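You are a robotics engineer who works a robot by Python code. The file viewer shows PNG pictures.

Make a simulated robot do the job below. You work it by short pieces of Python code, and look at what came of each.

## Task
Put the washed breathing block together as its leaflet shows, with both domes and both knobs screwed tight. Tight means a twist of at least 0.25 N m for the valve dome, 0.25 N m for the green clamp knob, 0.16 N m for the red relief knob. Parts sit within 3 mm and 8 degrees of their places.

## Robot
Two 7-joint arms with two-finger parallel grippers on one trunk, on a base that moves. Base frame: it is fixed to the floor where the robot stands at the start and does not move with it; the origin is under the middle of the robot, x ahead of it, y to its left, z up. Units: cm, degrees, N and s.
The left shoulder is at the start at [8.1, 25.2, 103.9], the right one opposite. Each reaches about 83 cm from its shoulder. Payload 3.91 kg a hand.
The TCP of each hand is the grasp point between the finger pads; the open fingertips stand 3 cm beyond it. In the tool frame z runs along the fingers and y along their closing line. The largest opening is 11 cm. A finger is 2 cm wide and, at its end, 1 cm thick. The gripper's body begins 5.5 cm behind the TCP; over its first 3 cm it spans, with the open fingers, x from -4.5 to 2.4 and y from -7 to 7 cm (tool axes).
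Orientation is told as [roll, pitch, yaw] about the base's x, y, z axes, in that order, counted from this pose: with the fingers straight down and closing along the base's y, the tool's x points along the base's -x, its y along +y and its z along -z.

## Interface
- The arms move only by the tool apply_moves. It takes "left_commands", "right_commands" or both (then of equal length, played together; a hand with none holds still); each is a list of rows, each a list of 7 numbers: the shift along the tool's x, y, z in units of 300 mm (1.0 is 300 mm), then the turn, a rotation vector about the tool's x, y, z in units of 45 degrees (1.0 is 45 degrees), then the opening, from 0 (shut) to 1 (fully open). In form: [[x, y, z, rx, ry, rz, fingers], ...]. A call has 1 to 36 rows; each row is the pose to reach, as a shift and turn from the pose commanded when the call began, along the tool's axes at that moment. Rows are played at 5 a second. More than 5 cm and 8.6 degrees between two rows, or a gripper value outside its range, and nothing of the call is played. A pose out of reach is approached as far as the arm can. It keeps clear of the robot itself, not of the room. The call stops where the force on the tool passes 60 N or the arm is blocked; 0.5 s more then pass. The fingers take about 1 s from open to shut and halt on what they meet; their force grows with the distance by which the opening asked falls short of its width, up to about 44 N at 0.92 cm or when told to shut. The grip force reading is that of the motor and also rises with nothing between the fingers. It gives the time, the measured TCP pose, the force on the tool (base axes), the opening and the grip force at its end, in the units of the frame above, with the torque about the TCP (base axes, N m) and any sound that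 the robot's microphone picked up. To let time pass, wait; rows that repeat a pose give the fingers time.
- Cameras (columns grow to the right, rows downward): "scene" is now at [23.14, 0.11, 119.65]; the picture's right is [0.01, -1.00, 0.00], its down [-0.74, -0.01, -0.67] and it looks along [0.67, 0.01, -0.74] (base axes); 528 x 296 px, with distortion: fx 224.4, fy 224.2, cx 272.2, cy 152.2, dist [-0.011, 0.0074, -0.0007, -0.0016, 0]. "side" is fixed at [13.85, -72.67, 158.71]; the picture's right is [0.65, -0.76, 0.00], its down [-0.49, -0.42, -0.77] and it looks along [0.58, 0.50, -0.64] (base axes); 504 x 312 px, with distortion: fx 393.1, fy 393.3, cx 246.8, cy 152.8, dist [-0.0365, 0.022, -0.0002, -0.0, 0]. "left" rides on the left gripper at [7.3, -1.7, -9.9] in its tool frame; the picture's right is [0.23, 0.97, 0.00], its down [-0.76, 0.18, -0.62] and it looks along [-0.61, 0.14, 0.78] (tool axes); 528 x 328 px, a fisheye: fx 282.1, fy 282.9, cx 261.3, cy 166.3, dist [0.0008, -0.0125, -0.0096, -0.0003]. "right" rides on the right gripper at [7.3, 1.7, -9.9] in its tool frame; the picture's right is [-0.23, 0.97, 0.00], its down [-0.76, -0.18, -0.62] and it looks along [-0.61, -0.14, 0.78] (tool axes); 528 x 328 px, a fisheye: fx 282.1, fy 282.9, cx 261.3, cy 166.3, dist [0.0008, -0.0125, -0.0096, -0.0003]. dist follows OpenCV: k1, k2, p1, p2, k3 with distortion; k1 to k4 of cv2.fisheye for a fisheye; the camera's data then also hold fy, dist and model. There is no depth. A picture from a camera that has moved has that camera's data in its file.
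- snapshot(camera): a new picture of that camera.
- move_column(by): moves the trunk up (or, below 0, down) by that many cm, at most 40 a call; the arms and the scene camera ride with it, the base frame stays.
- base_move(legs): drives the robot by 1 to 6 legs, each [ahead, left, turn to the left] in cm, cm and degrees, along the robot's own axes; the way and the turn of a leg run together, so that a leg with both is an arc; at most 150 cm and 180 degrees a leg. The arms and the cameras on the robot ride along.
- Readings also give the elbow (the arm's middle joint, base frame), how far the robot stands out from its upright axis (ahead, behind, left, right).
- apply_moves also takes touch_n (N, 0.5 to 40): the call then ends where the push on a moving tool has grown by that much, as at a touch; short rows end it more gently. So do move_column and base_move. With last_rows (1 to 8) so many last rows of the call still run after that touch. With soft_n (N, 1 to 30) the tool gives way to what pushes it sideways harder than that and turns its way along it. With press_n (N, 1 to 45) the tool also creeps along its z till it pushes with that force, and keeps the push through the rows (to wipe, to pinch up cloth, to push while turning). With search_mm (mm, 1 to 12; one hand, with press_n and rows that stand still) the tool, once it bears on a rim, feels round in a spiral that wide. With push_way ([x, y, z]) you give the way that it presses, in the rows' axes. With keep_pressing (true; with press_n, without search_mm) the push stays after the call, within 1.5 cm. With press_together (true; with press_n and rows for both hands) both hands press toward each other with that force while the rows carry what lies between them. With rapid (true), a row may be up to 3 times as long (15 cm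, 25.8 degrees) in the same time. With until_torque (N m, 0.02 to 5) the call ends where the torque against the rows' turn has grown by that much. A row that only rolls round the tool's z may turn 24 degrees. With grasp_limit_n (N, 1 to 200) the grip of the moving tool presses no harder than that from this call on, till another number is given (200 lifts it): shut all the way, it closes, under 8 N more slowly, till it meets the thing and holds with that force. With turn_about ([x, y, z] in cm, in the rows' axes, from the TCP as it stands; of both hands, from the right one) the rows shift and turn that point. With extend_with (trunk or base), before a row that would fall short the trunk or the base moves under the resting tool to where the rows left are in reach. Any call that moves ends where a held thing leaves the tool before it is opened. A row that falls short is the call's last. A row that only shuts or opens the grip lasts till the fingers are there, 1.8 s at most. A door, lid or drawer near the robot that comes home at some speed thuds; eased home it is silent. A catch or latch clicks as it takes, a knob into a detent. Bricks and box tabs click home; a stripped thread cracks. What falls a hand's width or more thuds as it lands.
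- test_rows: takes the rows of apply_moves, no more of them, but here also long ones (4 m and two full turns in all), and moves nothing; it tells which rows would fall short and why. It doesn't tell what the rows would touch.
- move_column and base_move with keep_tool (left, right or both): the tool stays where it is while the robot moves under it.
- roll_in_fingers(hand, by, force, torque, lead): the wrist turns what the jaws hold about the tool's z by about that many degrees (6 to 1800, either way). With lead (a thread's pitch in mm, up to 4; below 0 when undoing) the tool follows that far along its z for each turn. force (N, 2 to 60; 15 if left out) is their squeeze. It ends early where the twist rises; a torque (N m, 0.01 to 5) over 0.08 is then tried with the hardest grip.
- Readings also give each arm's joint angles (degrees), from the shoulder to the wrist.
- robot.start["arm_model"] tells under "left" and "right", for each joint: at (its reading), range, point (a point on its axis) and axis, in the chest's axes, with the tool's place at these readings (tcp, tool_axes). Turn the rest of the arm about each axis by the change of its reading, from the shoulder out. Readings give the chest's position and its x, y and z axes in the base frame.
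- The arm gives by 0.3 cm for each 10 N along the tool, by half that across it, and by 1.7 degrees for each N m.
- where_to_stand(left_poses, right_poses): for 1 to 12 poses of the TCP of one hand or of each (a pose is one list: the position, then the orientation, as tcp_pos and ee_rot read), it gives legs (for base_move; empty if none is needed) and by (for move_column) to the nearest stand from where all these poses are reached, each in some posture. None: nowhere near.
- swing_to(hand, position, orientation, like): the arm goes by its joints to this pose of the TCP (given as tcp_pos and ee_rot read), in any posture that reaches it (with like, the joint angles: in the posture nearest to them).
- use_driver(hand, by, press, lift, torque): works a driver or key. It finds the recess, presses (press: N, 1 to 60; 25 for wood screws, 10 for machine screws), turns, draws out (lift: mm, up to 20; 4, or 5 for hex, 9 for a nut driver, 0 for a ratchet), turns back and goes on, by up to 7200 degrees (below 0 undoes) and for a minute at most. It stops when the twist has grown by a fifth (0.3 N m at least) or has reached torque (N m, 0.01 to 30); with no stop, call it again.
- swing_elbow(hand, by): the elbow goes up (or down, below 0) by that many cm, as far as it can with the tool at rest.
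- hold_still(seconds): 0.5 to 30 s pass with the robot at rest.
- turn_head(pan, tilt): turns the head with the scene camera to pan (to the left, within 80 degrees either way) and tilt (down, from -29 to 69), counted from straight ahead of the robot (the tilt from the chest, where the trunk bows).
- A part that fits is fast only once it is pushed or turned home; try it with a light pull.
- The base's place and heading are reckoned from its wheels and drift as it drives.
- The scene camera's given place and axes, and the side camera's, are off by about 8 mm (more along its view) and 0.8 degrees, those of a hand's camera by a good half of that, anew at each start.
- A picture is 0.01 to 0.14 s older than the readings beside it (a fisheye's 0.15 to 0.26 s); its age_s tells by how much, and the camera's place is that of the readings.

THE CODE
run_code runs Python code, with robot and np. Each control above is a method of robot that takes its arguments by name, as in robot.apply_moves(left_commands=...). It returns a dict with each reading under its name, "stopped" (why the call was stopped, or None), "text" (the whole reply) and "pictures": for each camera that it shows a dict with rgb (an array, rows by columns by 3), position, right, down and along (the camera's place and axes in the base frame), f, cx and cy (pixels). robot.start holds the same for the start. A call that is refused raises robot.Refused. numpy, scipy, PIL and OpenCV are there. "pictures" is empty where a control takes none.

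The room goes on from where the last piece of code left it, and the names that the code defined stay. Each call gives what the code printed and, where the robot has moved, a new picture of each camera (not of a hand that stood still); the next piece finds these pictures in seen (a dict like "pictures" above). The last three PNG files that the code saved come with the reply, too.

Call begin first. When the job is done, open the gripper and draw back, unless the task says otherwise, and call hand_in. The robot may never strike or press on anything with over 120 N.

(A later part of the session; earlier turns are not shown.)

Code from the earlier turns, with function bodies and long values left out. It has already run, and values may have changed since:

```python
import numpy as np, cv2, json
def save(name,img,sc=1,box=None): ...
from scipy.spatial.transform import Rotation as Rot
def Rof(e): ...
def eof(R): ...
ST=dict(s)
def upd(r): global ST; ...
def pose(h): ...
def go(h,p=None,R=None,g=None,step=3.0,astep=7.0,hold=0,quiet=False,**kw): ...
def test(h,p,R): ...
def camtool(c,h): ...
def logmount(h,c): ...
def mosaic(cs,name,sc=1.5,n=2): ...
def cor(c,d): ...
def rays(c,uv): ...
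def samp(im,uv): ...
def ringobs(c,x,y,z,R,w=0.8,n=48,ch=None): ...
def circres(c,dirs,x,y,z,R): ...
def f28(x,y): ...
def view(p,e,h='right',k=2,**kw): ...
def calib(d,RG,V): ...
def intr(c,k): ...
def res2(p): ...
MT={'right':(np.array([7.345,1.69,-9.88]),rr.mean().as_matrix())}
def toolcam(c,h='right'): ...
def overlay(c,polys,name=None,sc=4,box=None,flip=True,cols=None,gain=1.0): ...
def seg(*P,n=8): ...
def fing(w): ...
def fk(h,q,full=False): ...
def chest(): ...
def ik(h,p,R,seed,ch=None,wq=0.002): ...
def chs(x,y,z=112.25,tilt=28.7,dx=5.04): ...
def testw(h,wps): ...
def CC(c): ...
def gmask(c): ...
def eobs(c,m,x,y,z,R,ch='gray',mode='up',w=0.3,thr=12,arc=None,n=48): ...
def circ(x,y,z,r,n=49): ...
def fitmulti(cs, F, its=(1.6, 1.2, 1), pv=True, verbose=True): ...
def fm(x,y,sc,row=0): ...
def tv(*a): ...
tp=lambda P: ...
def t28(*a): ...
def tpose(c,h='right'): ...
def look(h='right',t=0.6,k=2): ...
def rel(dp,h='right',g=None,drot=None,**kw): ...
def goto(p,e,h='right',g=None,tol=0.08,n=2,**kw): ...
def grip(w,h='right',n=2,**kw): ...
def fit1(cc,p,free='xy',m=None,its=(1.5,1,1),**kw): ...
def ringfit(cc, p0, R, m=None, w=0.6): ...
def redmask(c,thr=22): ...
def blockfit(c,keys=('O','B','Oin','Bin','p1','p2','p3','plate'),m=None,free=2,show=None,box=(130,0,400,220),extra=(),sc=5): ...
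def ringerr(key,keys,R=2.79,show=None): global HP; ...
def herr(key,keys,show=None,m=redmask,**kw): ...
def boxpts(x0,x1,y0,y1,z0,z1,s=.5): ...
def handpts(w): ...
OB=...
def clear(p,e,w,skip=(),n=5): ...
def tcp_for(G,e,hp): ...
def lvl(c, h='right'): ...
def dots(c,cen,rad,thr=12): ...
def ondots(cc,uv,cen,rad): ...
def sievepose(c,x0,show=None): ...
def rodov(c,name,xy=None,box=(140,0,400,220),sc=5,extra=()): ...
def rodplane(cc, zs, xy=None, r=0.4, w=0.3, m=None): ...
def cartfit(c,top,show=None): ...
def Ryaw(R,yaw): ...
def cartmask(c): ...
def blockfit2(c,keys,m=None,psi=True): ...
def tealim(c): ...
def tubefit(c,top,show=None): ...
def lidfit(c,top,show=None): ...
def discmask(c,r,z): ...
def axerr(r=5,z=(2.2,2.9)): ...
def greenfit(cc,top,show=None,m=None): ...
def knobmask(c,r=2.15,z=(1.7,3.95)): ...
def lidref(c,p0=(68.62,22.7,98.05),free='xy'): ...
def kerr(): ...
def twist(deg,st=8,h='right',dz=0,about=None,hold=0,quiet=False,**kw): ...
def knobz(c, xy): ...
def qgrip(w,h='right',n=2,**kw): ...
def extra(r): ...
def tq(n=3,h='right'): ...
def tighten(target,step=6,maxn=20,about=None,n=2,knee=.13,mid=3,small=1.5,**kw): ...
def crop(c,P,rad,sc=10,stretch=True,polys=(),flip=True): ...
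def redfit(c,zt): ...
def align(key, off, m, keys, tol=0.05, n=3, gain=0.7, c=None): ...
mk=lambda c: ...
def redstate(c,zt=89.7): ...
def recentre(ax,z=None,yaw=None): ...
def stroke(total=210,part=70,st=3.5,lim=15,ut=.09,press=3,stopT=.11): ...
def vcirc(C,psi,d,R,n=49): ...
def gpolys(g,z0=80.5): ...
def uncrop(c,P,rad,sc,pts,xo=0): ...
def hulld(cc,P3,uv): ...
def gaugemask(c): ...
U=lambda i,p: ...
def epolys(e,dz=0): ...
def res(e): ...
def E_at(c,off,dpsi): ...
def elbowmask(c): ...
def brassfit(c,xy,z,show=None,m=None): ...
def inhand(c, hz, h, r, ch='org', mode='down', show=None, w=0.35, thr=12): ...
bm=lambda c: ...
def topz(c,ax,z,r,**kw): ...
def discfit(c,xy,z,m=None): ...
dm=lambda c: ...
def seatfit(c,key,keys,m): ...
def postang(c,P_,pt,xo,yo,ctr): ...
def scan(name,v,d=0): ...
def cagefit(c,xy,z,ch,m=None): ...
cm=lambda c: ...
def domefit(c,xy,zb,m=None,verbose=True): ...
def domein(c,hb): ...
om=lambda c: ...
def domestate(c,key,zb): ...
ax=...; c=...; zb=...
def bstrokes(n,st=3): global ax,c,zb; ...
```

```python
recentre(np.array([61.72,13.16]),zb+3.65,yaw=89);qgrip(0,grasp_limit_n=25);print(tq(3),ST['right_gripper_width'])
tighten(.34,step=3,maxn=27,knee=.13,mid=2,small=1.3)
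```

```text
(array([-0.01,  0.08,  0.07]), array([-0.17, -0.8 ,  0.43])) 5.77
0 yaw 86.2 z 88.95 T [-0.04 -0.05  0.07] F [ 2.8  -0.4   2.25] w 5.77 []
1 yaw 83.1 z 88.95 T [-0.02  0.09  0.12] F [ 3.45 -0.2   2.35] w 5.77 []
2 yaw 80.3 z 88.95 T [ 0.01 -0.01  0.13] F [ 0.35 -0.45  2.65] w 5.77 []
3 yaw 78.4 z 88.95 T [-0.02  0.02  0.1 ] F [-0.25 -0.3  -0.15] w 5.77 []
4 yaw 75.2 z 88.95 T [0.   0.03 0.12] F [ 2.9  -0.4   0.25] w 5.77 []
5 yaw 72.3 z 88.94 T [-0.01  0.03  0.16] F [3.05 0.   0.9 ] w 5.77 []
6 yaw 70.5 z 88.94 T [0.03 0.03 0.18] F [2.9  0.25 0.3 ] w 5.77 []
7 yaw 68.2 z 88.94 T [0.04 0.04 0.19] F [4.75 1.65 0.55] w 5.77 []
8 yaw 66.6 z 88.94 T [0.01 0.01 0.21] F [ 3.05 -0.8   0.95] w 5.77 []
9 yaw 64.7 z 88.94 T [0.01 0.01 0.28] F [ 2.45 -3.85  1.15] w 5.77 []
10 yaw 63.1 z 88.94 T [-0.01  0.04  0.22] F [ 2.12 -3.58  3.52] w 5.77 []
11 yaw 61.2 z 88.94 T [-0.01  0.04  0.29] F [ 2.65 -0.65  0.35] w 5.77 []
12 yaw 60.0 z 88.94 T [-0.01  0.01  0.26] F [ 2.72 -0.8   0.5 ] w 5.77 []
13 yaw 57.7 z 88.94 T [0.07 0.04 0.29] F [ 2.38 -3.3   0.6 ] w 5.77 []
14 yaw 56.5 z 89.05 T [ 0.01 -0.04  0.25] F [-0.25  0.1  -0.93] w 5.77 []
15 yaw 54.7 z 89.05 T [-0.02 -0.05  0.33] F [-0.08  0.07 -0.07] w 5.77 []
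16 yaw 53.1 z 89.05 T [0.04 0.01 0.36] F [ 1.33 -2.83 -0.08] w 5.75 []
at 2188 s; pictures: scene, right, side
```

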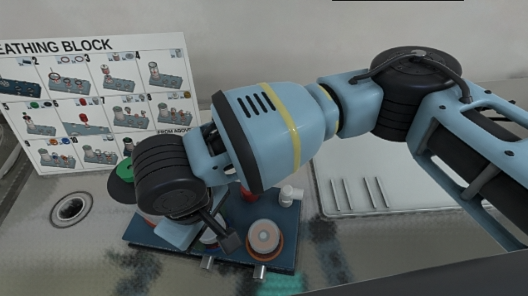

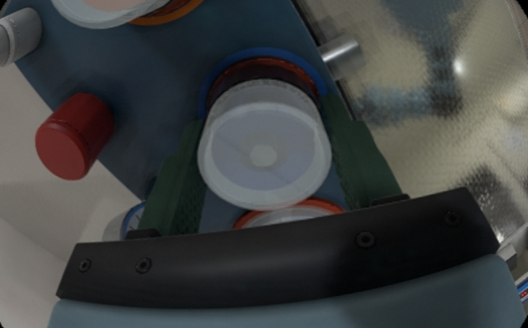

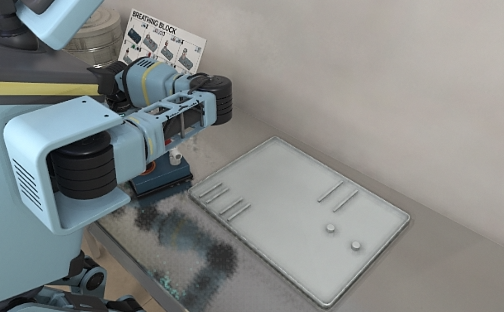

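```python
for i in range(5):
    r=twist(-1.2,st=1.2,quiet=True);T,Fm=tq(3);print('back',ST['right_ee_rot'][2],T,Fm,extra(r))
    if T[2]<-.24: break
tighten(.37,step=1.5,maxn=14,knee=.13,mid=1.5,small=1.3)
```

```text
back 53.7 [ 0.06  0.04 -0.29] [ 2.97 -0.47 -0.27] []
0 yaw 53.4 z 89.05 T [ 0.03 -0.02  0.34] F [ 2.85 -0.9   0.05] w 5.75 []
1 yaw 52.0 z 89.05 T [ 0.05 -0.    0.4 ] F [ 3.2  -0.85 -0.47] w 5.75 []
at 2194 s; pictures: scene, side
```

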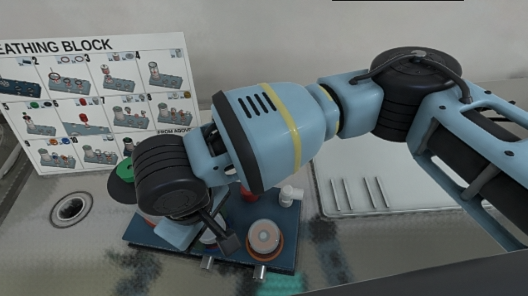

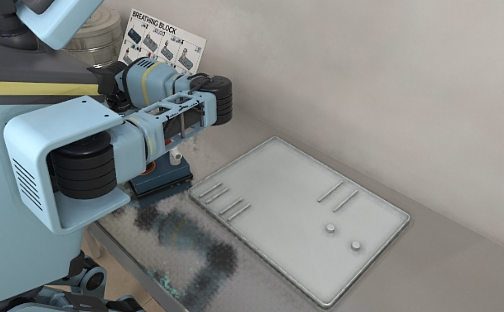

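```python
r=qgrip(7.2);c=look();ax,zb=domestate(c,'B',85.3)
OB['B']=(61.72,13.16,3.0,89.6)
rel((0,0,5.5),step=1,quiet=True,touch_n=5);rel((-3,-4,3),quiet=True)
print(ST['right_tcp_pos'],ST['right_joint angles'])
# candidates for low, slanted views of the canister with the right hand camera
def campose(cp,tgt,h='right',aim=(0,-35)):
    # tool pose that puts the camera at cp with the target seen between the fingers, picture upright
    Rm=MT[h][1];d=np.array(tgt,float)-cp;d/=np.linalg.norm(d)
    v=Rm@np.array([aim[0]/282,aim[1]/282,1.]);v/=np.linalg.norm(v)
    R=Rot.align_vectors([d,[0,0,1]],[v,Rm[:,1]],weights=[100,1])[0].as_matrix()
    return np.array(cp)-R@MT[h][0],R
for cp,tg in (((50,14,99.5),(65,21,97.5)),((50,14,92),(65,21,86.5)),((54,4,99.5),(66,19,97.5))):
    p,R=campose(np.array(cp,float),tg);print(p,eof(R),clear(p,R,11,n=2),test('right',p,R))
```

```text
block shift [0.29, -0.041, 0.0] [('Oo', 11), ('Bo', 24)] 0.31
axis [61.81 13.23] dome bottom [61.81 13.23 85.3 ] 16 0.32 tcp [61.72 13.27 88.93] elbow 110.46
[58.78, 9.27, 97.62] [114.3, 4.5, -87.6, 117.6, 90.5, -92.4, 61.9]
[61.25 19.28 99.27] [-15.99 -49.77  45.6 ] [(2.06, 'f-', 'can'), (3.52, 'f+', 'can')] every row is in reach
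[60.99 19.15 89.33] [-10.87 -38.99  42.  ] [(-0.48, 'f-', 'B'), (2.04, 'f-', 'can')] every row is in reach
[61.74 13.72 99.48] [-16.51 -50.65  72.32] [(4.47, 'f-', 'can'), (5.16, 'f-', 'ga1')] every row is in reach
at 2199 s; pictures: scene, right, side
```

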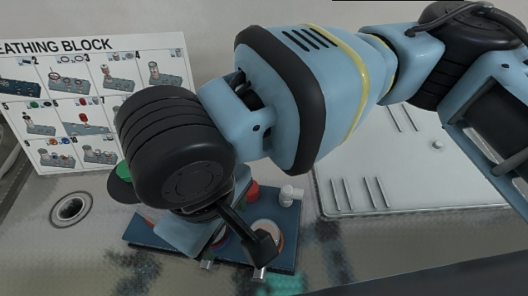

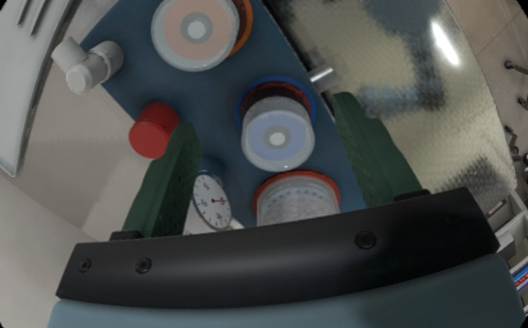

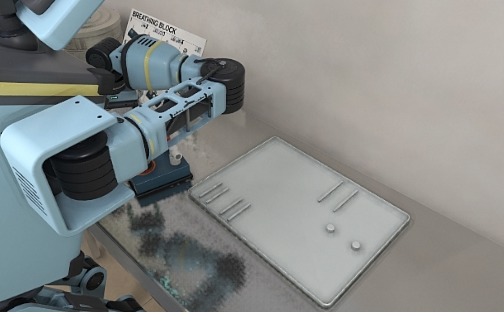

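```python
CAN=np.array([68.78,22.52])
def canview(head,dist,z,zt,aim=(0,-100)):
    u=np.array([np.cos(np.radians(head)),np.sin(np.radians(head))]);return campose(np.r_[CAN+dist*u,z],np.r_[CAN+3*u,zt],aim=aim)
for a in ((235,16,98.5,97.5),(235,17,95.5,97.),(235,18,93.5,87.),(200,16,90,86.5),(200,16,97,97.5)):
    p,R=canview(*a);print(a,p,eof(R),clear(p,R,11,n=2),test('right',p,R))
```

```text
(235, 16, 98.5, 97.5) [ 66.51  19.31 101.45] [-27.47 -63.2   85.23] [(0.71, 'f+', 'can'), (2.54, 'f-', 'can')] every row is in reach
(235, 17, 95.5, 97.0) [ 65.51  17.89 100.59] [-44.14 -71.49 100.67] [(1.24, 'f+', 'can'), (2.46, 'f-', 'can')] every row is in reach
(235, 18, 93.5, 87.0) [65.54 17.93 92.4 ] [-13.94 -45.96  74.07] [(-0.35, 'f-', 'ga4'), (0.06, 'f-', 'ga3')] every row is in reach
(200, 16, 90, 86.5) [65.4  21.31 90.69] [-18.5  -53.7   42.56] [(0.27, 'f-', 'can'), (0.81, 'f+', 'can')] every row is in reach
(200, 16, 97, 97.5) [ 64.69  21.06 101.31] [-36.52 -68.61  58.5 ] [(0.75, 'f+', 'can'), (2.74, 'f-', 'can')] every row is in reach
at 2199 s; pictures: scene, side
```

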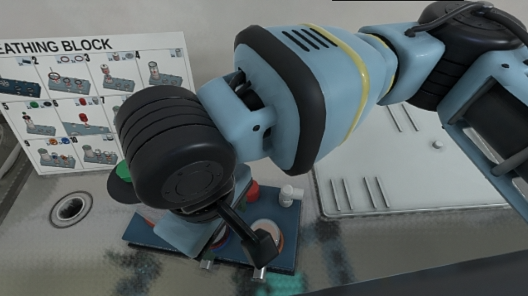

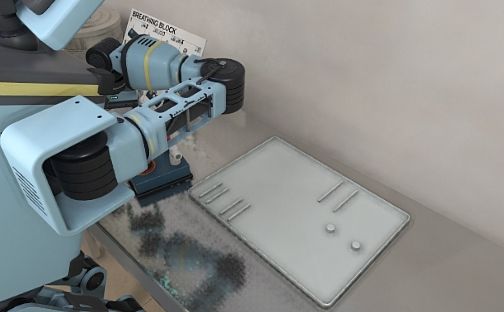

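```python
from scipy.spatial.transform import Slerp
def pathclear(p,R,w=11):
    p0,R0=pose('right');R=Rof(R) if np.shape(R)==(3,) else R;s=Slerp([0,1],Rot.from_matrix([R0,R]))
    return min(clear(p0+(np.array(p)-p0)*t,s(t).as_matrix(),w,n=1)[0] for t in np.linspace(0,1,12))
def safego(p,R,w=11,mn=1.8,**kw):
    pc=pathclear(p,R,w);tt=test('right',p,R);print('path',pc,tt);assert pc[0]>mn and 'every row' in tt
    return goto(np.array(p,float),R,g=w/11,n=0,touch_n=6,**kw)
go('right',np.array([57.,7,101.]),(0,0,60),quiet=True)
p,R=canview(235,26,99.5,97.5);safego(p,R);print(ST['right_elbow'])
p,R=canview(235,20,98.3,97.5);safego(p,R);L1_=look(k=6)
save('a.png',crop(L1_,(*CAN,96.5),80,sc=7,stretch=True))
```

```text
path (7.75, 'f-', 'ga0') right hand would fall short: row 7, 8, 9 (row 7: joint 4 at its end (1 is at the shoulder); short by 0.2 cm and 3.0 degrees; the last pose is in reach with the trunk moved by 5.0 cm; with extend_with the robot looks for a place from which the rows are in reach)
Traceback (most recent call last):
  File "code209", line 9, in <module>
    p,R=canview(235,26,99.5,97.5);safego(p,R);print(ST['right_elbow'])
                                  ~~~~~~^^^^^
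  File "code209", line 6, in safego
    pc=pathclear(p,R,w);tt=test('right',p,R);print('path',pc,tt);assert pc[0]>mn and 'every row' in tt
                                                                        ^^^^^^^^^^^^^^^^^^^^^^^^^^^^^^
AssertionError
at 2200 s; pictures: scene, right, side
```

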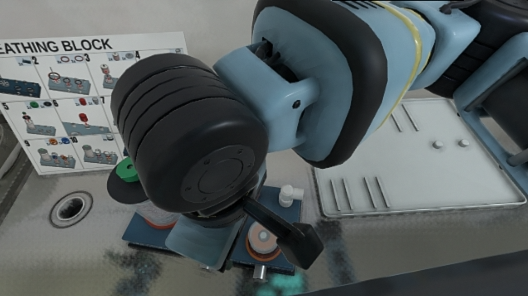

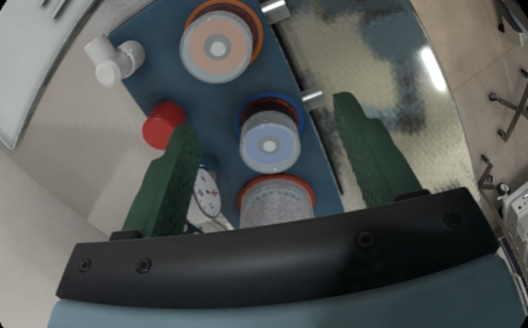

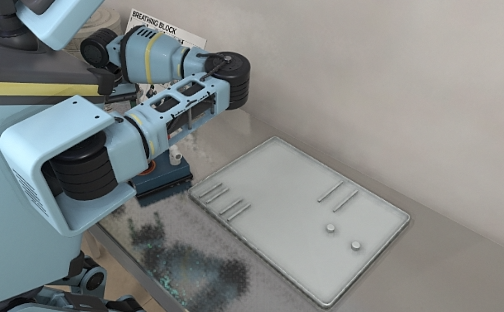

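```python
p,R=canview(240,20,98.3,97.5);safego(p,R);print(ST['right_elbow']);L1_=look(k=6)
save('a.png',crop(L1_,(*CAN,97.5),80,sc=7,stretch=True))
```

```text
path (3.13, 'f+', 'can') every row is in reach
at [ 64.62  15.61 101.38] [-28.96 -64.74  91.32] F [-0.4  0.  -0.1] w 10.94 q [98.6, 19.3, -91.7, 134.0, 13.2, -60.0, 56.4]
[65.82, -28.71, 106.12]
at 2207 s; pictures: scene, right, side, a.png
```

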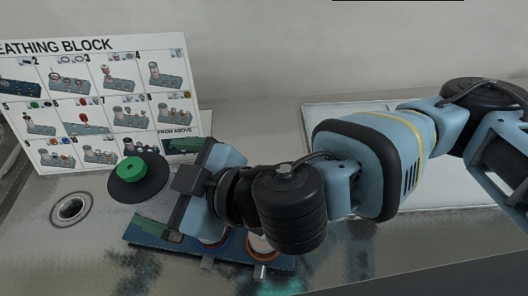

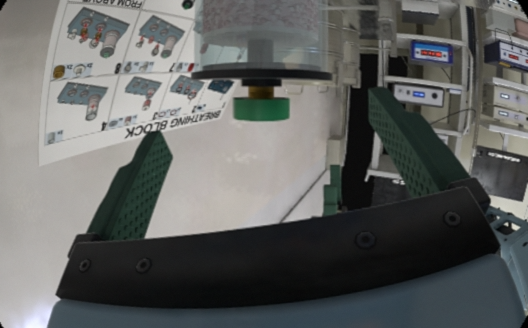

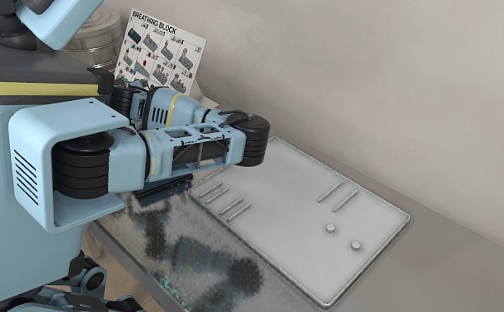

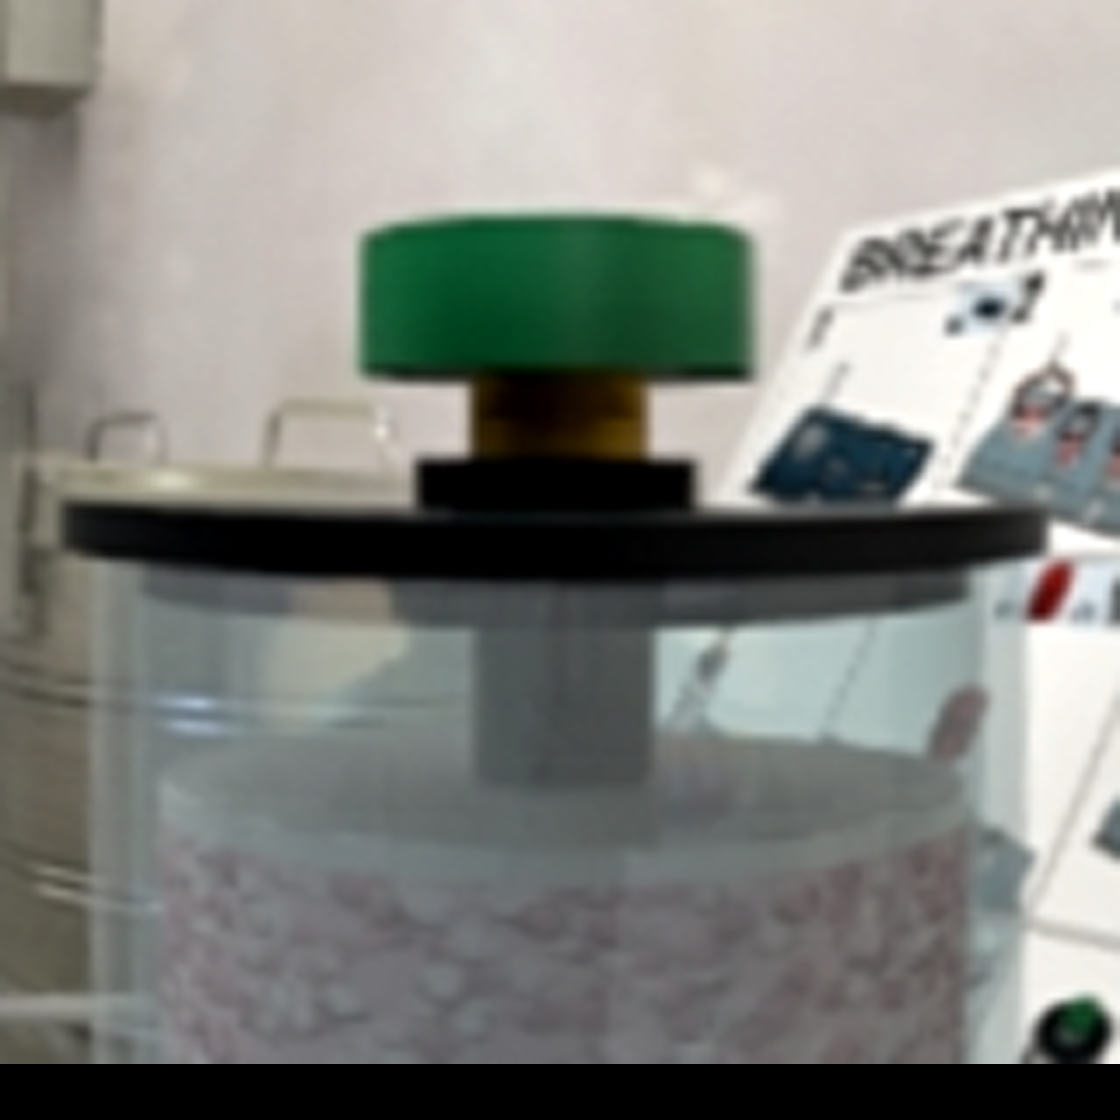

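```python
cc=CC(L1_);u=cc['right']*np.array([1,1,0]);u/=np.linalg.norm(u)
save('a.png',np.hstack([crop(L1_,np.r_[CAN,97.3]+s*4.3*u,22,sc=12,stretch=True) for s in (1,0,-1)]))
p,R=canview(240,20,96.9,97.6);safego(p,R);L2_=look(k=6)
save('b.png',crop(L2_,(*CAN,97.3),80,sc=7,stretch=True,polys=[]))
save('c.png',np.hstack([crop(L2_,np.r_[CAN,97.3]+s*4.3*u,22,sc=12,stretch=True) for s in (1,0,-1)]))
```

```text
path (3.17, 'f+', 'can') every row is in reach
at [ 64.5   15.3  101.35] [-37.24 -68.61  98.91] F [-0.2 -0.3  0. ] w 10.94 q [94.5, 21.1, -92.0, 134.8, 4.5, -57.8, 57.0]
at 2209 s; pictures: scene, right, side, a.png, b.png, c.png
```

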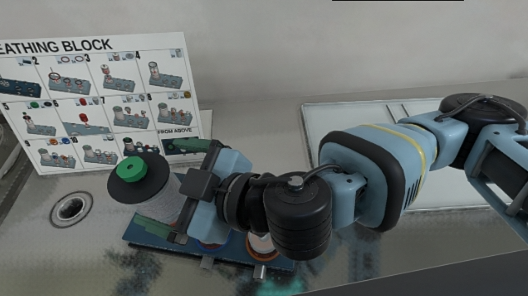

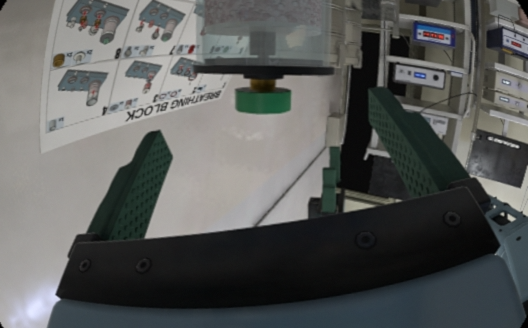

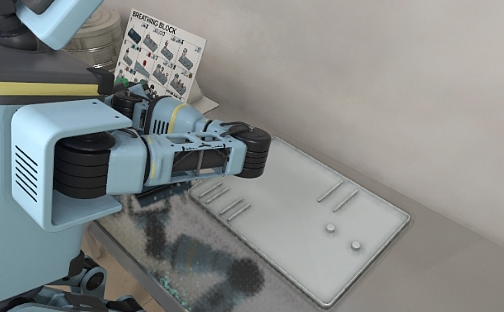

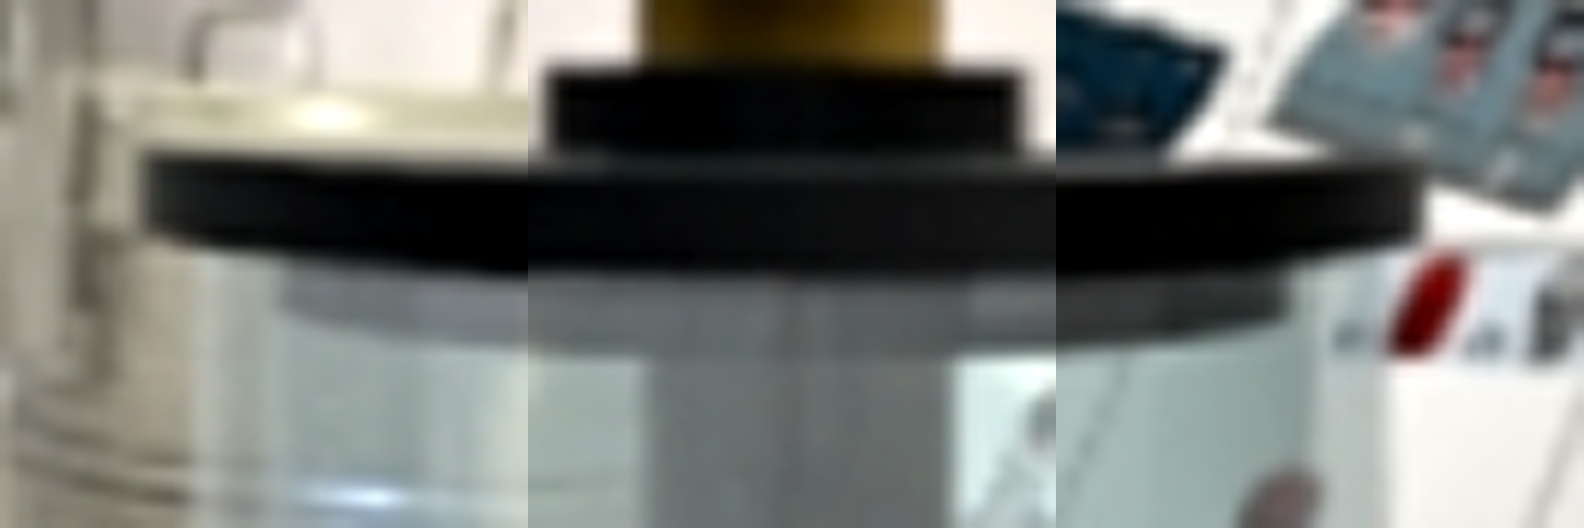

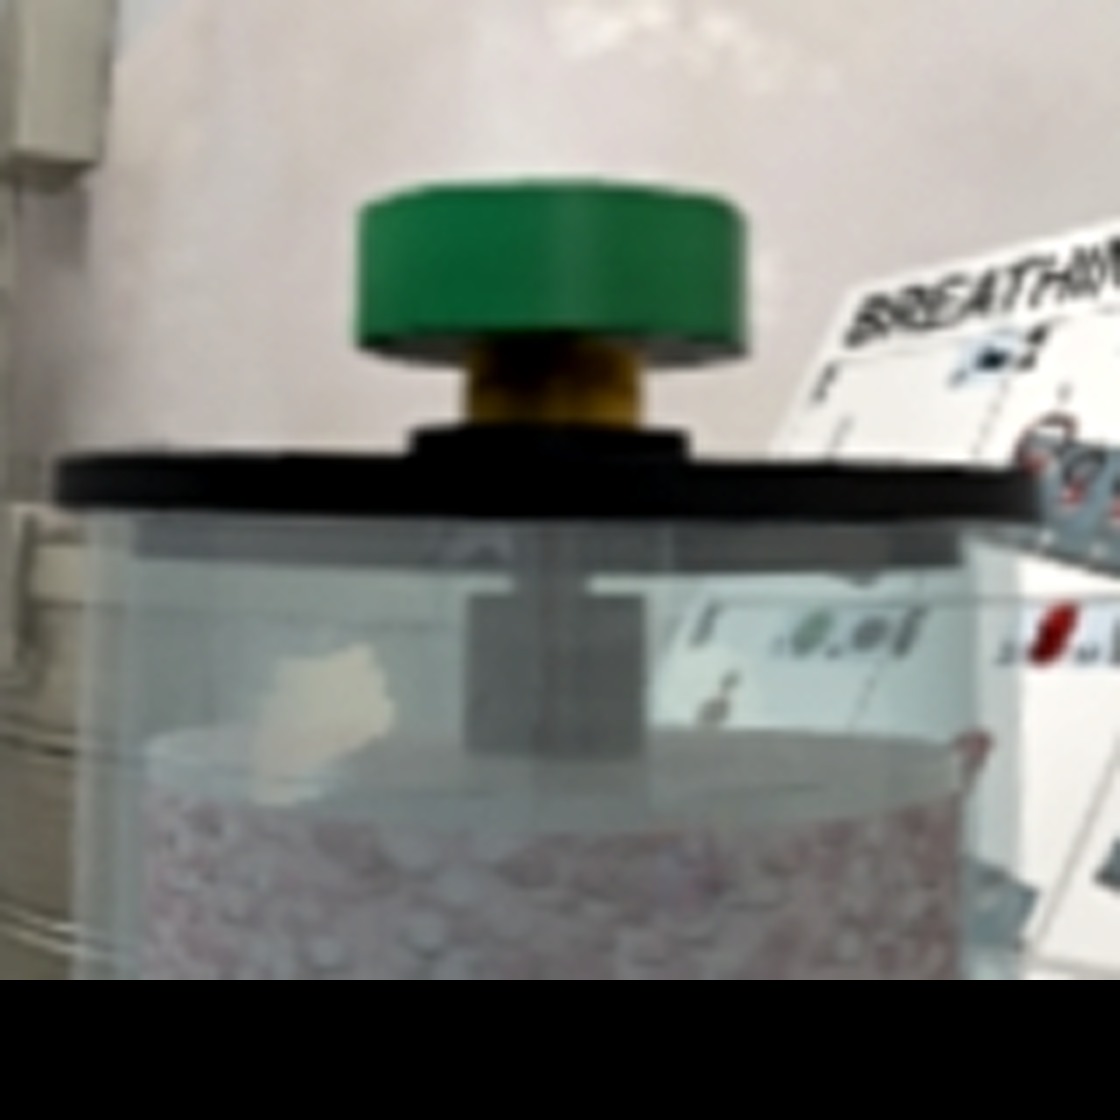

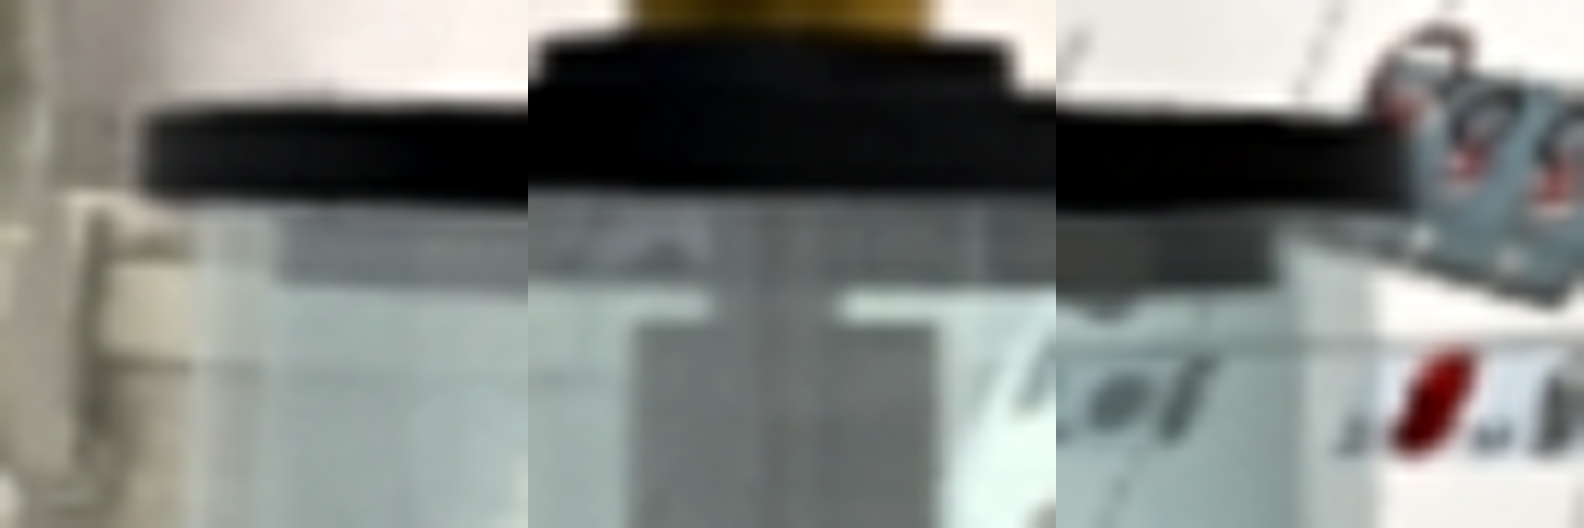

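```python
for a in ((205,21,92,85.8),(200,21,90,85.8),(215,21,95,85.8),(190,21,90,85.8),(240,21,98,86),(225,22,97,86),(210,22,97,86)):
    for aim in ((0,-100),(0,-120)):
        p,R=canview(*a,aim=aim);print(a,aim,p,clear(p,R,11,n=1),pathclear(p,R),test('right',p,R)[:90])
```

```text
(205, 21, 92, 85.8) (0, -100) [61.   18.92 91.85] [(1.29, 'f-', 'B')] (1.29, 'f-', 'B') every row is in reach
(205, 21, 92, 85.8) (0, -120) [60.99 18.91 92.6 ] [(2.05, 'f-', 'B')] (1.9, 'f-', 'can') every row is in reach
(200, 21, 90, 85.8) (0, -100) [60.67 19.59 91.11] [(0.66, 'f-', 'B')] (0.66, 'f-', 'B') every row is in reach
(200, 21, 90, 85.8) (0, -120) [60.58 19.56 91.86] [(1.4, 'f-', 'B')] (1.4, 'f-', 'B') every row is in reach
(215, 21, 95, 85.8) (0, -100) [61.63 17.54 93.12] [(1.64, 'f-', 'ga4')] (1.27, 'f-', 'ga3') every row is in reach
(215, 21, 95, 85.8) (0, -120) [61.7  17.59 93.87] [(1.72, 'f-', 'ga4')] (1.45, 'f-', 'ga3') every row is in reach
(190, 21, 90, 85.8) (0, -100) [60.28 21.05 91.11] [(0.36, 'f-', 'B')] (0.36, 'f-', 'B') every row is in reach
(190, 21, 90, 85.8) (0, -120) [60.2  21.03 91.86] [(1.19, 'f-', 'B')] (1.19, 'f-', 'B') every row is in reach
(240, 21, 98, 86) (0, -100) [64.25 14.73 94.73] [(-0.34, 'f-', 'ga3')] (-0.34, 'f-', 'ga3') every row is in reach
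(240, 21, 98, 86) (0, -120) [64.34 14.88 95.47] [(0.48, 'f-', 'ga3')] (0.48, 'f-', 'ga3') every row is in reach
(225, 22, 97, 86) (0, -100) [61.81 15.59 94.49] [(1.06, 'f-', 'ga2')] (0.92, 'f-', 'ga2') every row is in reach
(225, 22, 97, 86) (0, -120) [61.9  15.68 95.23] [(1.16, 'f-', 'ga2')] (1.16, 'f-', 'ga2') every row is in reach
(210, 22, 97, 86) (0, -100) [60.25 17.63 94.49] [(2.82, 'f-', 'B')] (2.21, 'f-', 'can') every row is in reach
(210, 22, 97, 86) (0, -120) [60.37 17.69 95.23] [(3.05, 'f-', 'can')] (2.24, 'f-', 'can') every row is in reach
at 2209 s; pictures: scene, side
```

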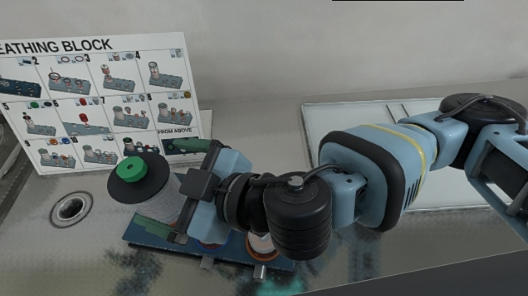

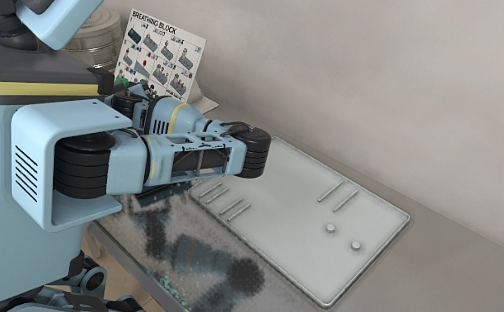

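```python
p,R=canview(210,23,99,92,aim=(0,-120));safego(p,R)
qgrip(2.0)
p,R=canview(200,22.5,90.5,85.8,aim=(0,-120));safego(p,R,w=2.0);print(ST['right_elbow']);L3_=look(k=6)
save('a.png',crop(L3_,(*CAN,86.5),80,sc=7,stretch=True))
x=blockfit(L3_,keys=('Bo',))
```

```text
path (3.21, 'f+', 'can') right hand would fall short: row 5 (row 5: the arm would meet the robot's body; short by 0.4 cm and 2.0 degrees; the last pose is in reach with the trunk moved by 5.0 cm; with extend_with the robot looks for a place from which the rows are in reach)
Traceback (most recent call last):
  File "code213", line 1, in <module>
    p,R=canview(210,23,99,92,aim=(0,-120));safego(p,R)
                                           ~~~~~~^^^^^
  File "code209", line 6, in safego
    pc=pathclear(p,R,w);tt=test('right',p,R);print('path',pc,tt);assert pc[0]>mn and 'every row' in tt
                                                                        ^^^^^^^^^^^^^^^^^^^^^^^^^^^^^^
AssertionError
at 2209 s; pictures: scene, side
```

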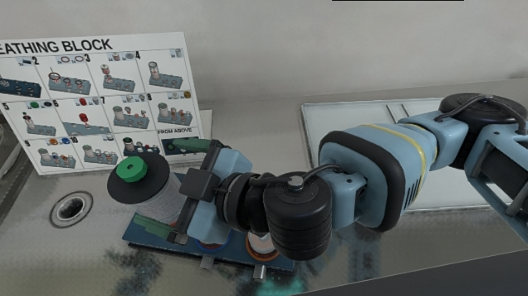

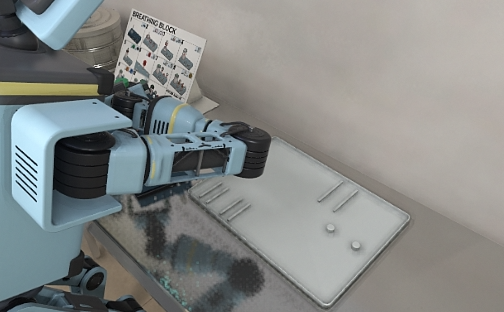

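```python
p,R=canview(210,22,97,86,aim=(0,-120));safego(p,R);L3a=look(k=4)
qgrip(2.0)
p,R=canview(205,21.7,91.5,85.8,aim=(0,-120));safego(p,R,w=2.0);print(ST['right_elbow']);L3_=look(k=6)
save('a.png',crop(L3_,(*CAN,87.5),80,sc=7,stretch=True))
save('b.png',crop(L3a,(*CAN,87.5),80,sc=7,stretch=True))
```

```text
path (2.24, 'f-', 'can') every row is in reach
at [60.71 17.74 95.4 ] [-12.41 -43.29  48.13] F [-0.5  0.1 -0.2] w 10.94 q [89.1, -4.8, -89.4, 124.1, 23.1, -105.4, 69.3]
path (1.34, 'f-', 'can') every row is in reach
Traceback (most recent call last):
  File "code214", line 3, in <module>
    p,R=canview(205,21.7,91.5,85.8,aim=(0,-120));safego(p,R,w=2.0);print(ST['right_elbow']);L3_=look(k=6)
                                                 ~~~~~~^^^^^^^^^^^
  File "code209", line 6, in safego
    pc=pathclear(p,R,w);tt=test('right',p,R);print('path',pc,tt);assert pc[0]>mn and 'every row' in tt
                                                                        ^^^^^^^^^^^^^^^^^^^^^^^^^^^^^^
AssertionError
at 2217 s; pictures: scene, right, side
```

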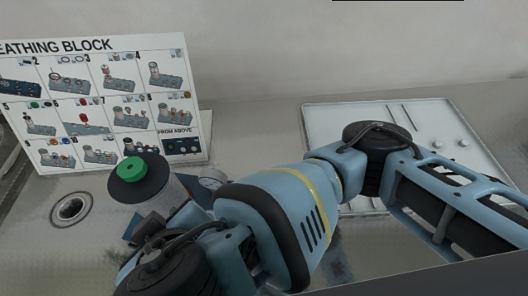

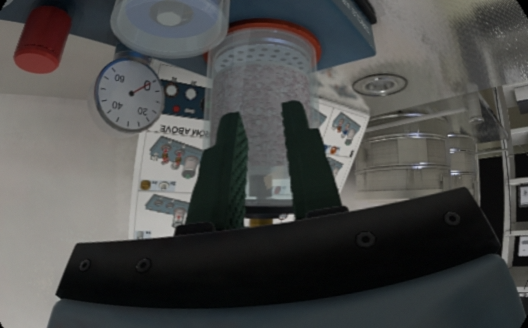

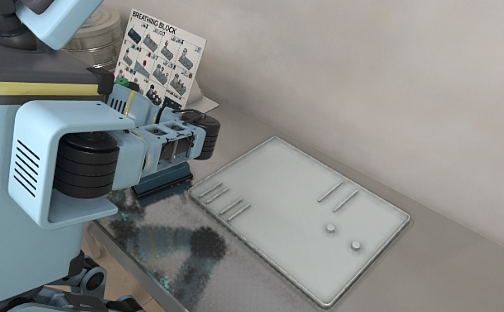

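```python
print(ST['right_elbow'],ST['right_tcp_pos']);L3_=look(k=6)
cc=CC(L3_)
g1=fit1(cc,[*CAN,85.3,4.85],'xyr',ch='red',mode='down',w=.3,arc=(0,80));print(g1)
box=(190,0,340,100)
save('a.png',overlay(cc,[],None,9,box,gain=1.7))
save('b.png',overlay(cc,[circ(*CAN,84.82,4.9),circ(*CAN,85.3,4.9),circ(*CAN,85.3,4.55),circ(*CAN,86.0,4.1)],None,9,box,gain=1.7))
```

```text
[64.44, -14.55, 101.09] [60.7, 17.63, 95.37]
(array([68.02, 22.28, 85.3 ,  4.61]), 15, 0.55)
at 2218 s; pictures: scene, side, a.png, b.png
```

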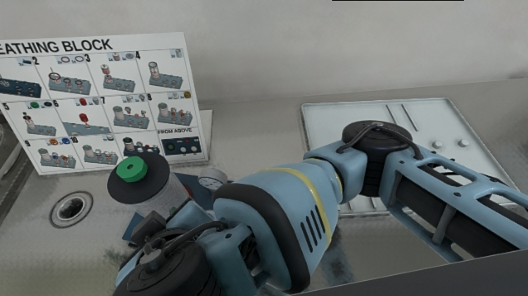

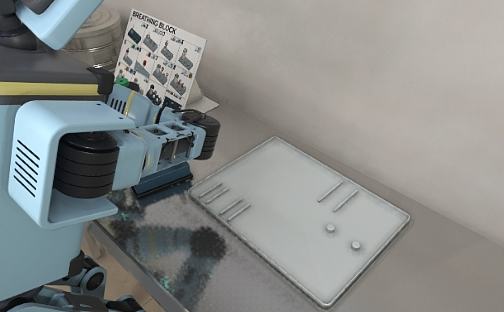

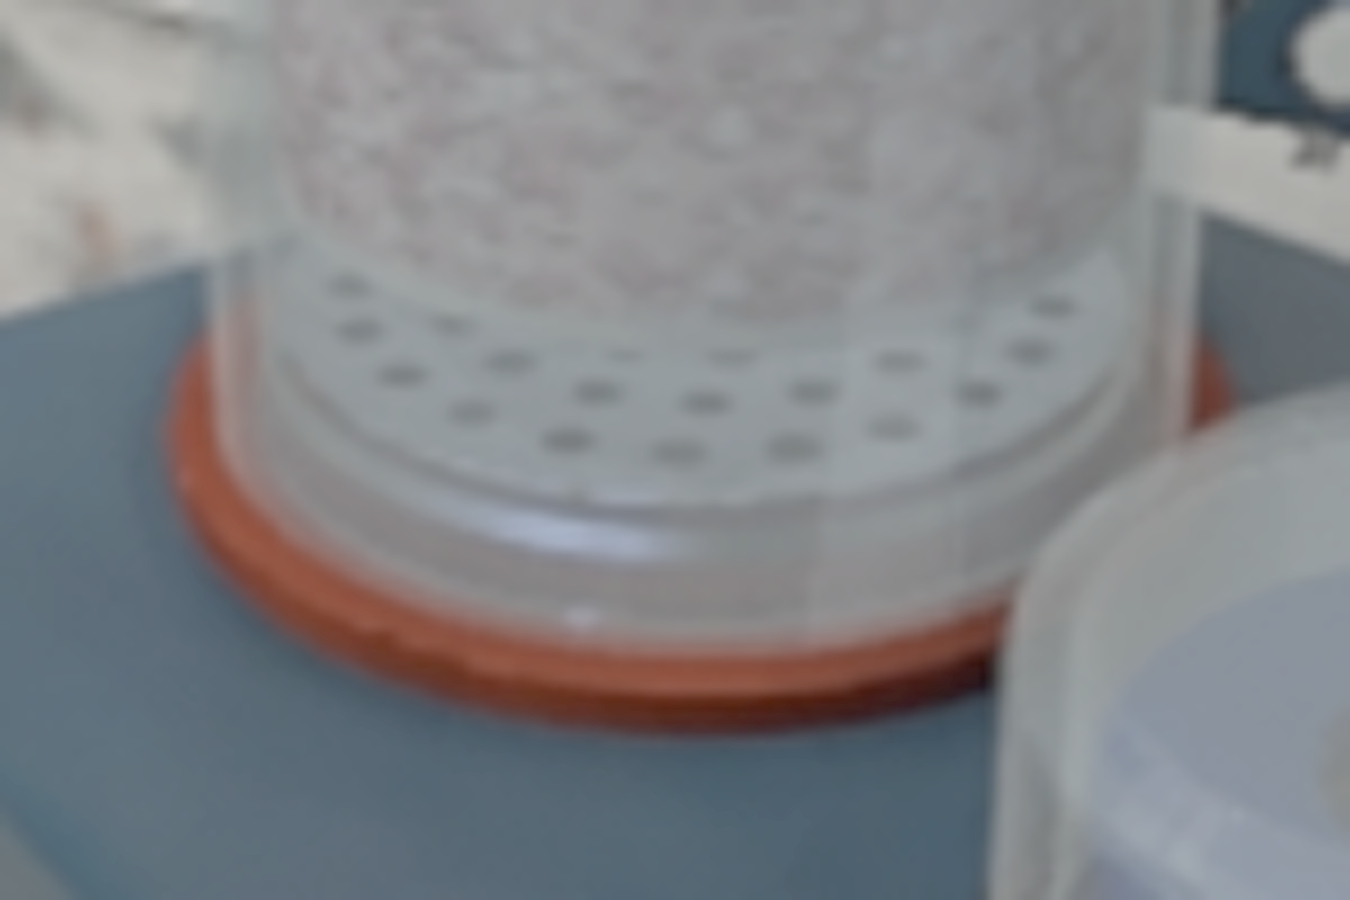

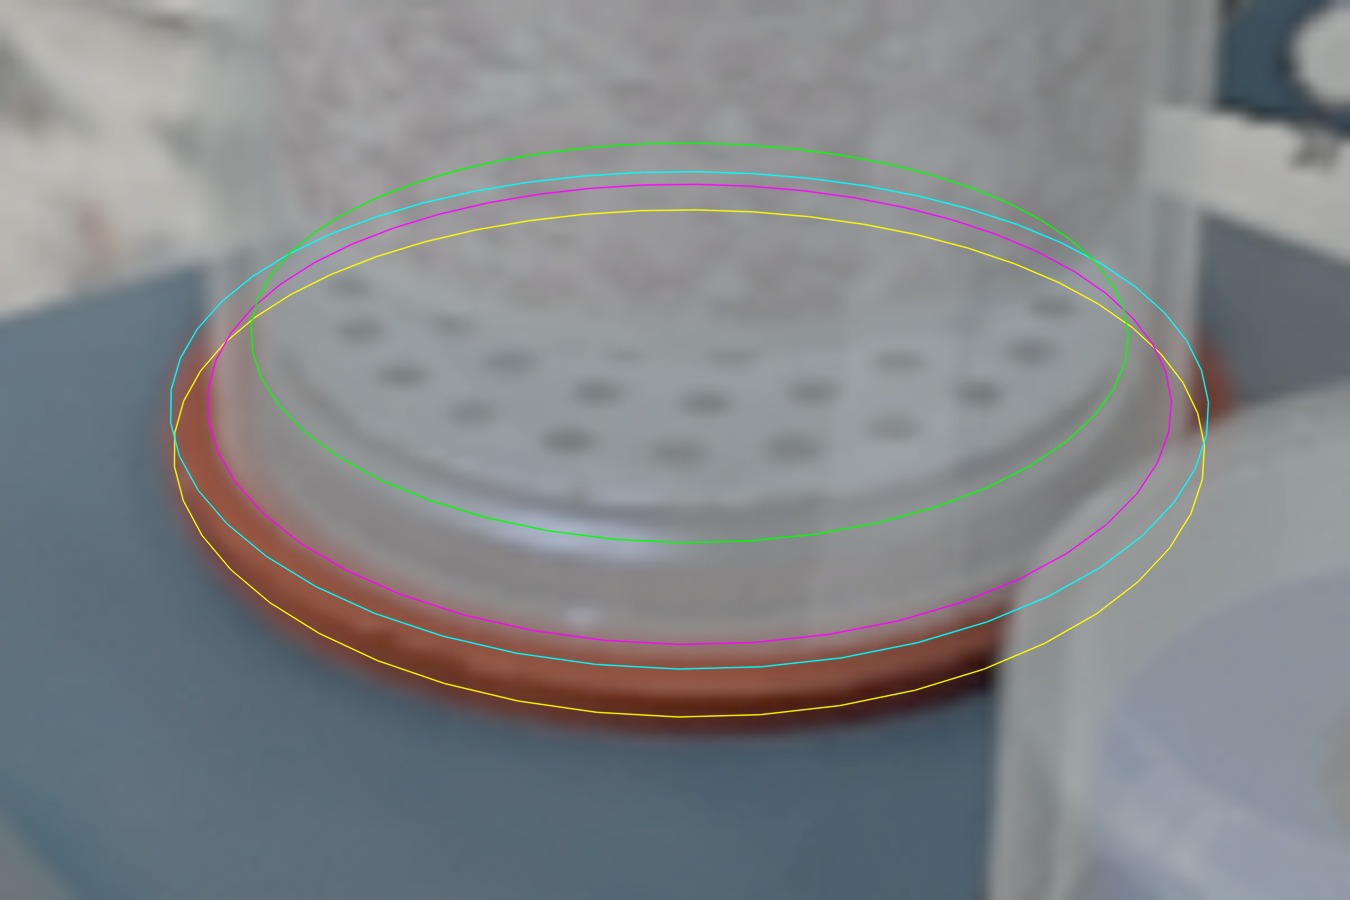

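```python
p=np.array([58,13,101.]);R=Rot.from_matrix([pose('right')[1],Rof((0,0,50))]).mean().as_matrix();safego(p,R,w=2.0)
safego(np.array([60,8,106.]),Rof((0,0,60)),w=2.0)
r=upd(robot.swing_elbow(hand='right',by=8));print(ST['right_elbow'],ST['right_joint angles'])
for yaw in (70,100): print(testw('right',[((64,15,108),(0,0,yaw)),((*CAN,107),(0,0,yaw)),((*CAN,102.4),(0,0,yaw))]))
```

```text
path (1.69, 'f-', 'can') every row is in reach
Traceback (most recent call last):
  File "code216", line 1, in <module>
    p=np.array([58,13,101.]);R=Rot.from_matrix([pose('right')[1],Rof((0,0,50))]).mean().as_matrix();safego(p,R,w=2.0)
                                                                                                    ~~~~~~^^^^^^^^^^^
  File "code209", line 6, in safego
    pc=pathclear(p,R,w);tt=test('right',p,R);print('path',pc,tt);assert pc[0]>mn and 'every row' in tt
                                                                        ^^^^^^^^^^^^^^^^^^^^^^^^^^^^^^
AssertionError
at 2218 s; pictures: scene, side
```

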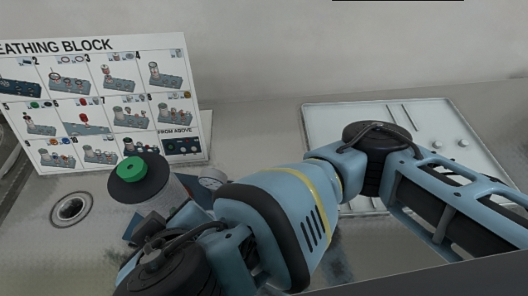

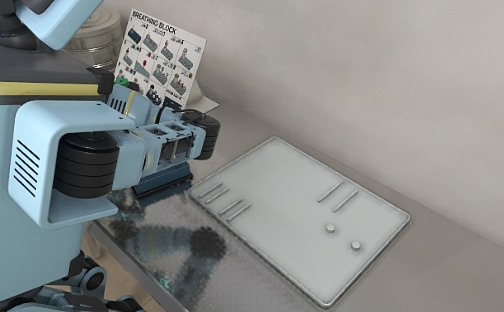

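```python
safego(p,R,w=2.0,mn=1.5)
safego(np.array([60,8,106.]),Rof((0,0,60)),w=2.0)
r=upd(robot.swing_elbow(hand='right',by=8));print(ST['right_elbow'],ST['right_joint angles'])
for yaw in (70,100): print(testw('right',[((64,15,108),(0,0,yaw)),((*CAN,107),(0,0,yaw)),((*CAN,102.4),(0,0,yaw))]))
```

```text
path (1.69, 'f-', 'can') every row is in reach
at [ 58.08  13.03 100.91] [ -5.88 -21.49  48.09] F [-0.1 -0.5 -0.4] w 1.99 q [101.5, -3.0, -76.7, 125.7, 63.3, -109.2, 71.9]
path (7.4, 'f-', 'can') every row is in reach
at [ 59.85   7.81 106.17] [-0.16 -0.24 59.95] F [-0.4  0.  -0.5] w 1.99 q [117.9, 5.8, -74.3, 115.8, 99.3, -103.0, 51.7]
[67.42, -21.84, 122.11] [124.7, 7.5, -81.1, 115.9, 103.1, -94.6, 49.9]
right hand would fall short: row 4, 5 (row 4: the arm would meet the robot's body; short by 2.2 cm and 0.0 degrees; no clear posture reaches the last pose from here; it does with the base 7.1 cm ahead and 7.1 to the left; it does with the tool turned by [5.0, 14.0, 0.0] degrees about the base axes; with extend_with the robot looks for a place from which the rows are in reach)
right hand would fall short: row 5, 6 (row 5: the arm would meet the robot's body; short by 2.3 cm and 0.0 degrees; the last pose is in reach with the trunk moved by 5.0 cm; with extend_with the robot looks for a place from which the rows are in reach)
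at 2227 s; pictures: scene, right, side
```

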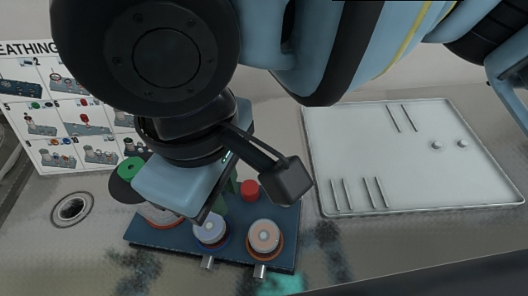

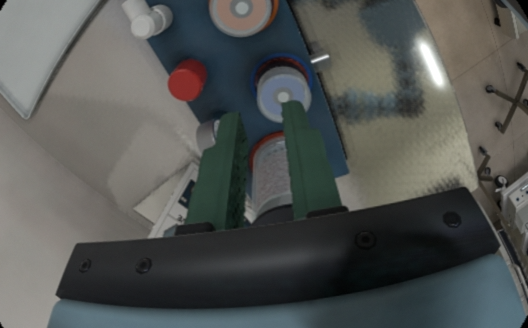

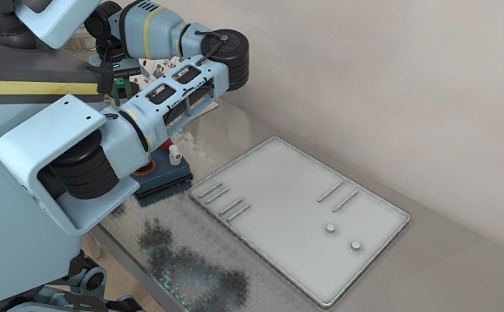

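```python
go('right',np.array([63.,4,108.]),(0,0,100),g=5.2/11,quiet=True)
r=upd(robot.base_move(legs=[[-1.4,14,0]]));print(ST['robot x, y, heading'],ST['right_tcp_pos'],extra(r))
print(testw('right',[((*CAN,107),(0,0,100)),((*CAN,102.4),(0,0,100))]))
c=goto(np.array([*CAN,106.5]),(0,0,100),touch_n=5)
q=lidref(c,p0=(*CAN,98.05));ax=q[:2]+0.04*(-c['R'][:2,0]);print(ax,knobz(c,ax))
overlay(CC(c),[circ(*q),circ(*ax,100.8,1.9),circ(*ax,100.8,.44)],'a.png',4,(150,0,380,220),gain=1.4);
```

```text
[26.96, 18.91, -0.1] [61.6, 18.13, 108.01] []
every row is in reach
at [ 68.69  22.48 106.43] [  0.01   0.08 100.3 ] F [ 0.4 -0.5 -1. ] w 5.18 q [120.7, 7.5, -80.5, 97.0, 97.4, -99.4, -9.6]
lid [68.51 22.44 98.05  4.78] 29 0.3
[68.51 22.48] [ 68.62  22.48 104.71]
at 2237 s; pictures: scene, right, left, side, a.png
```

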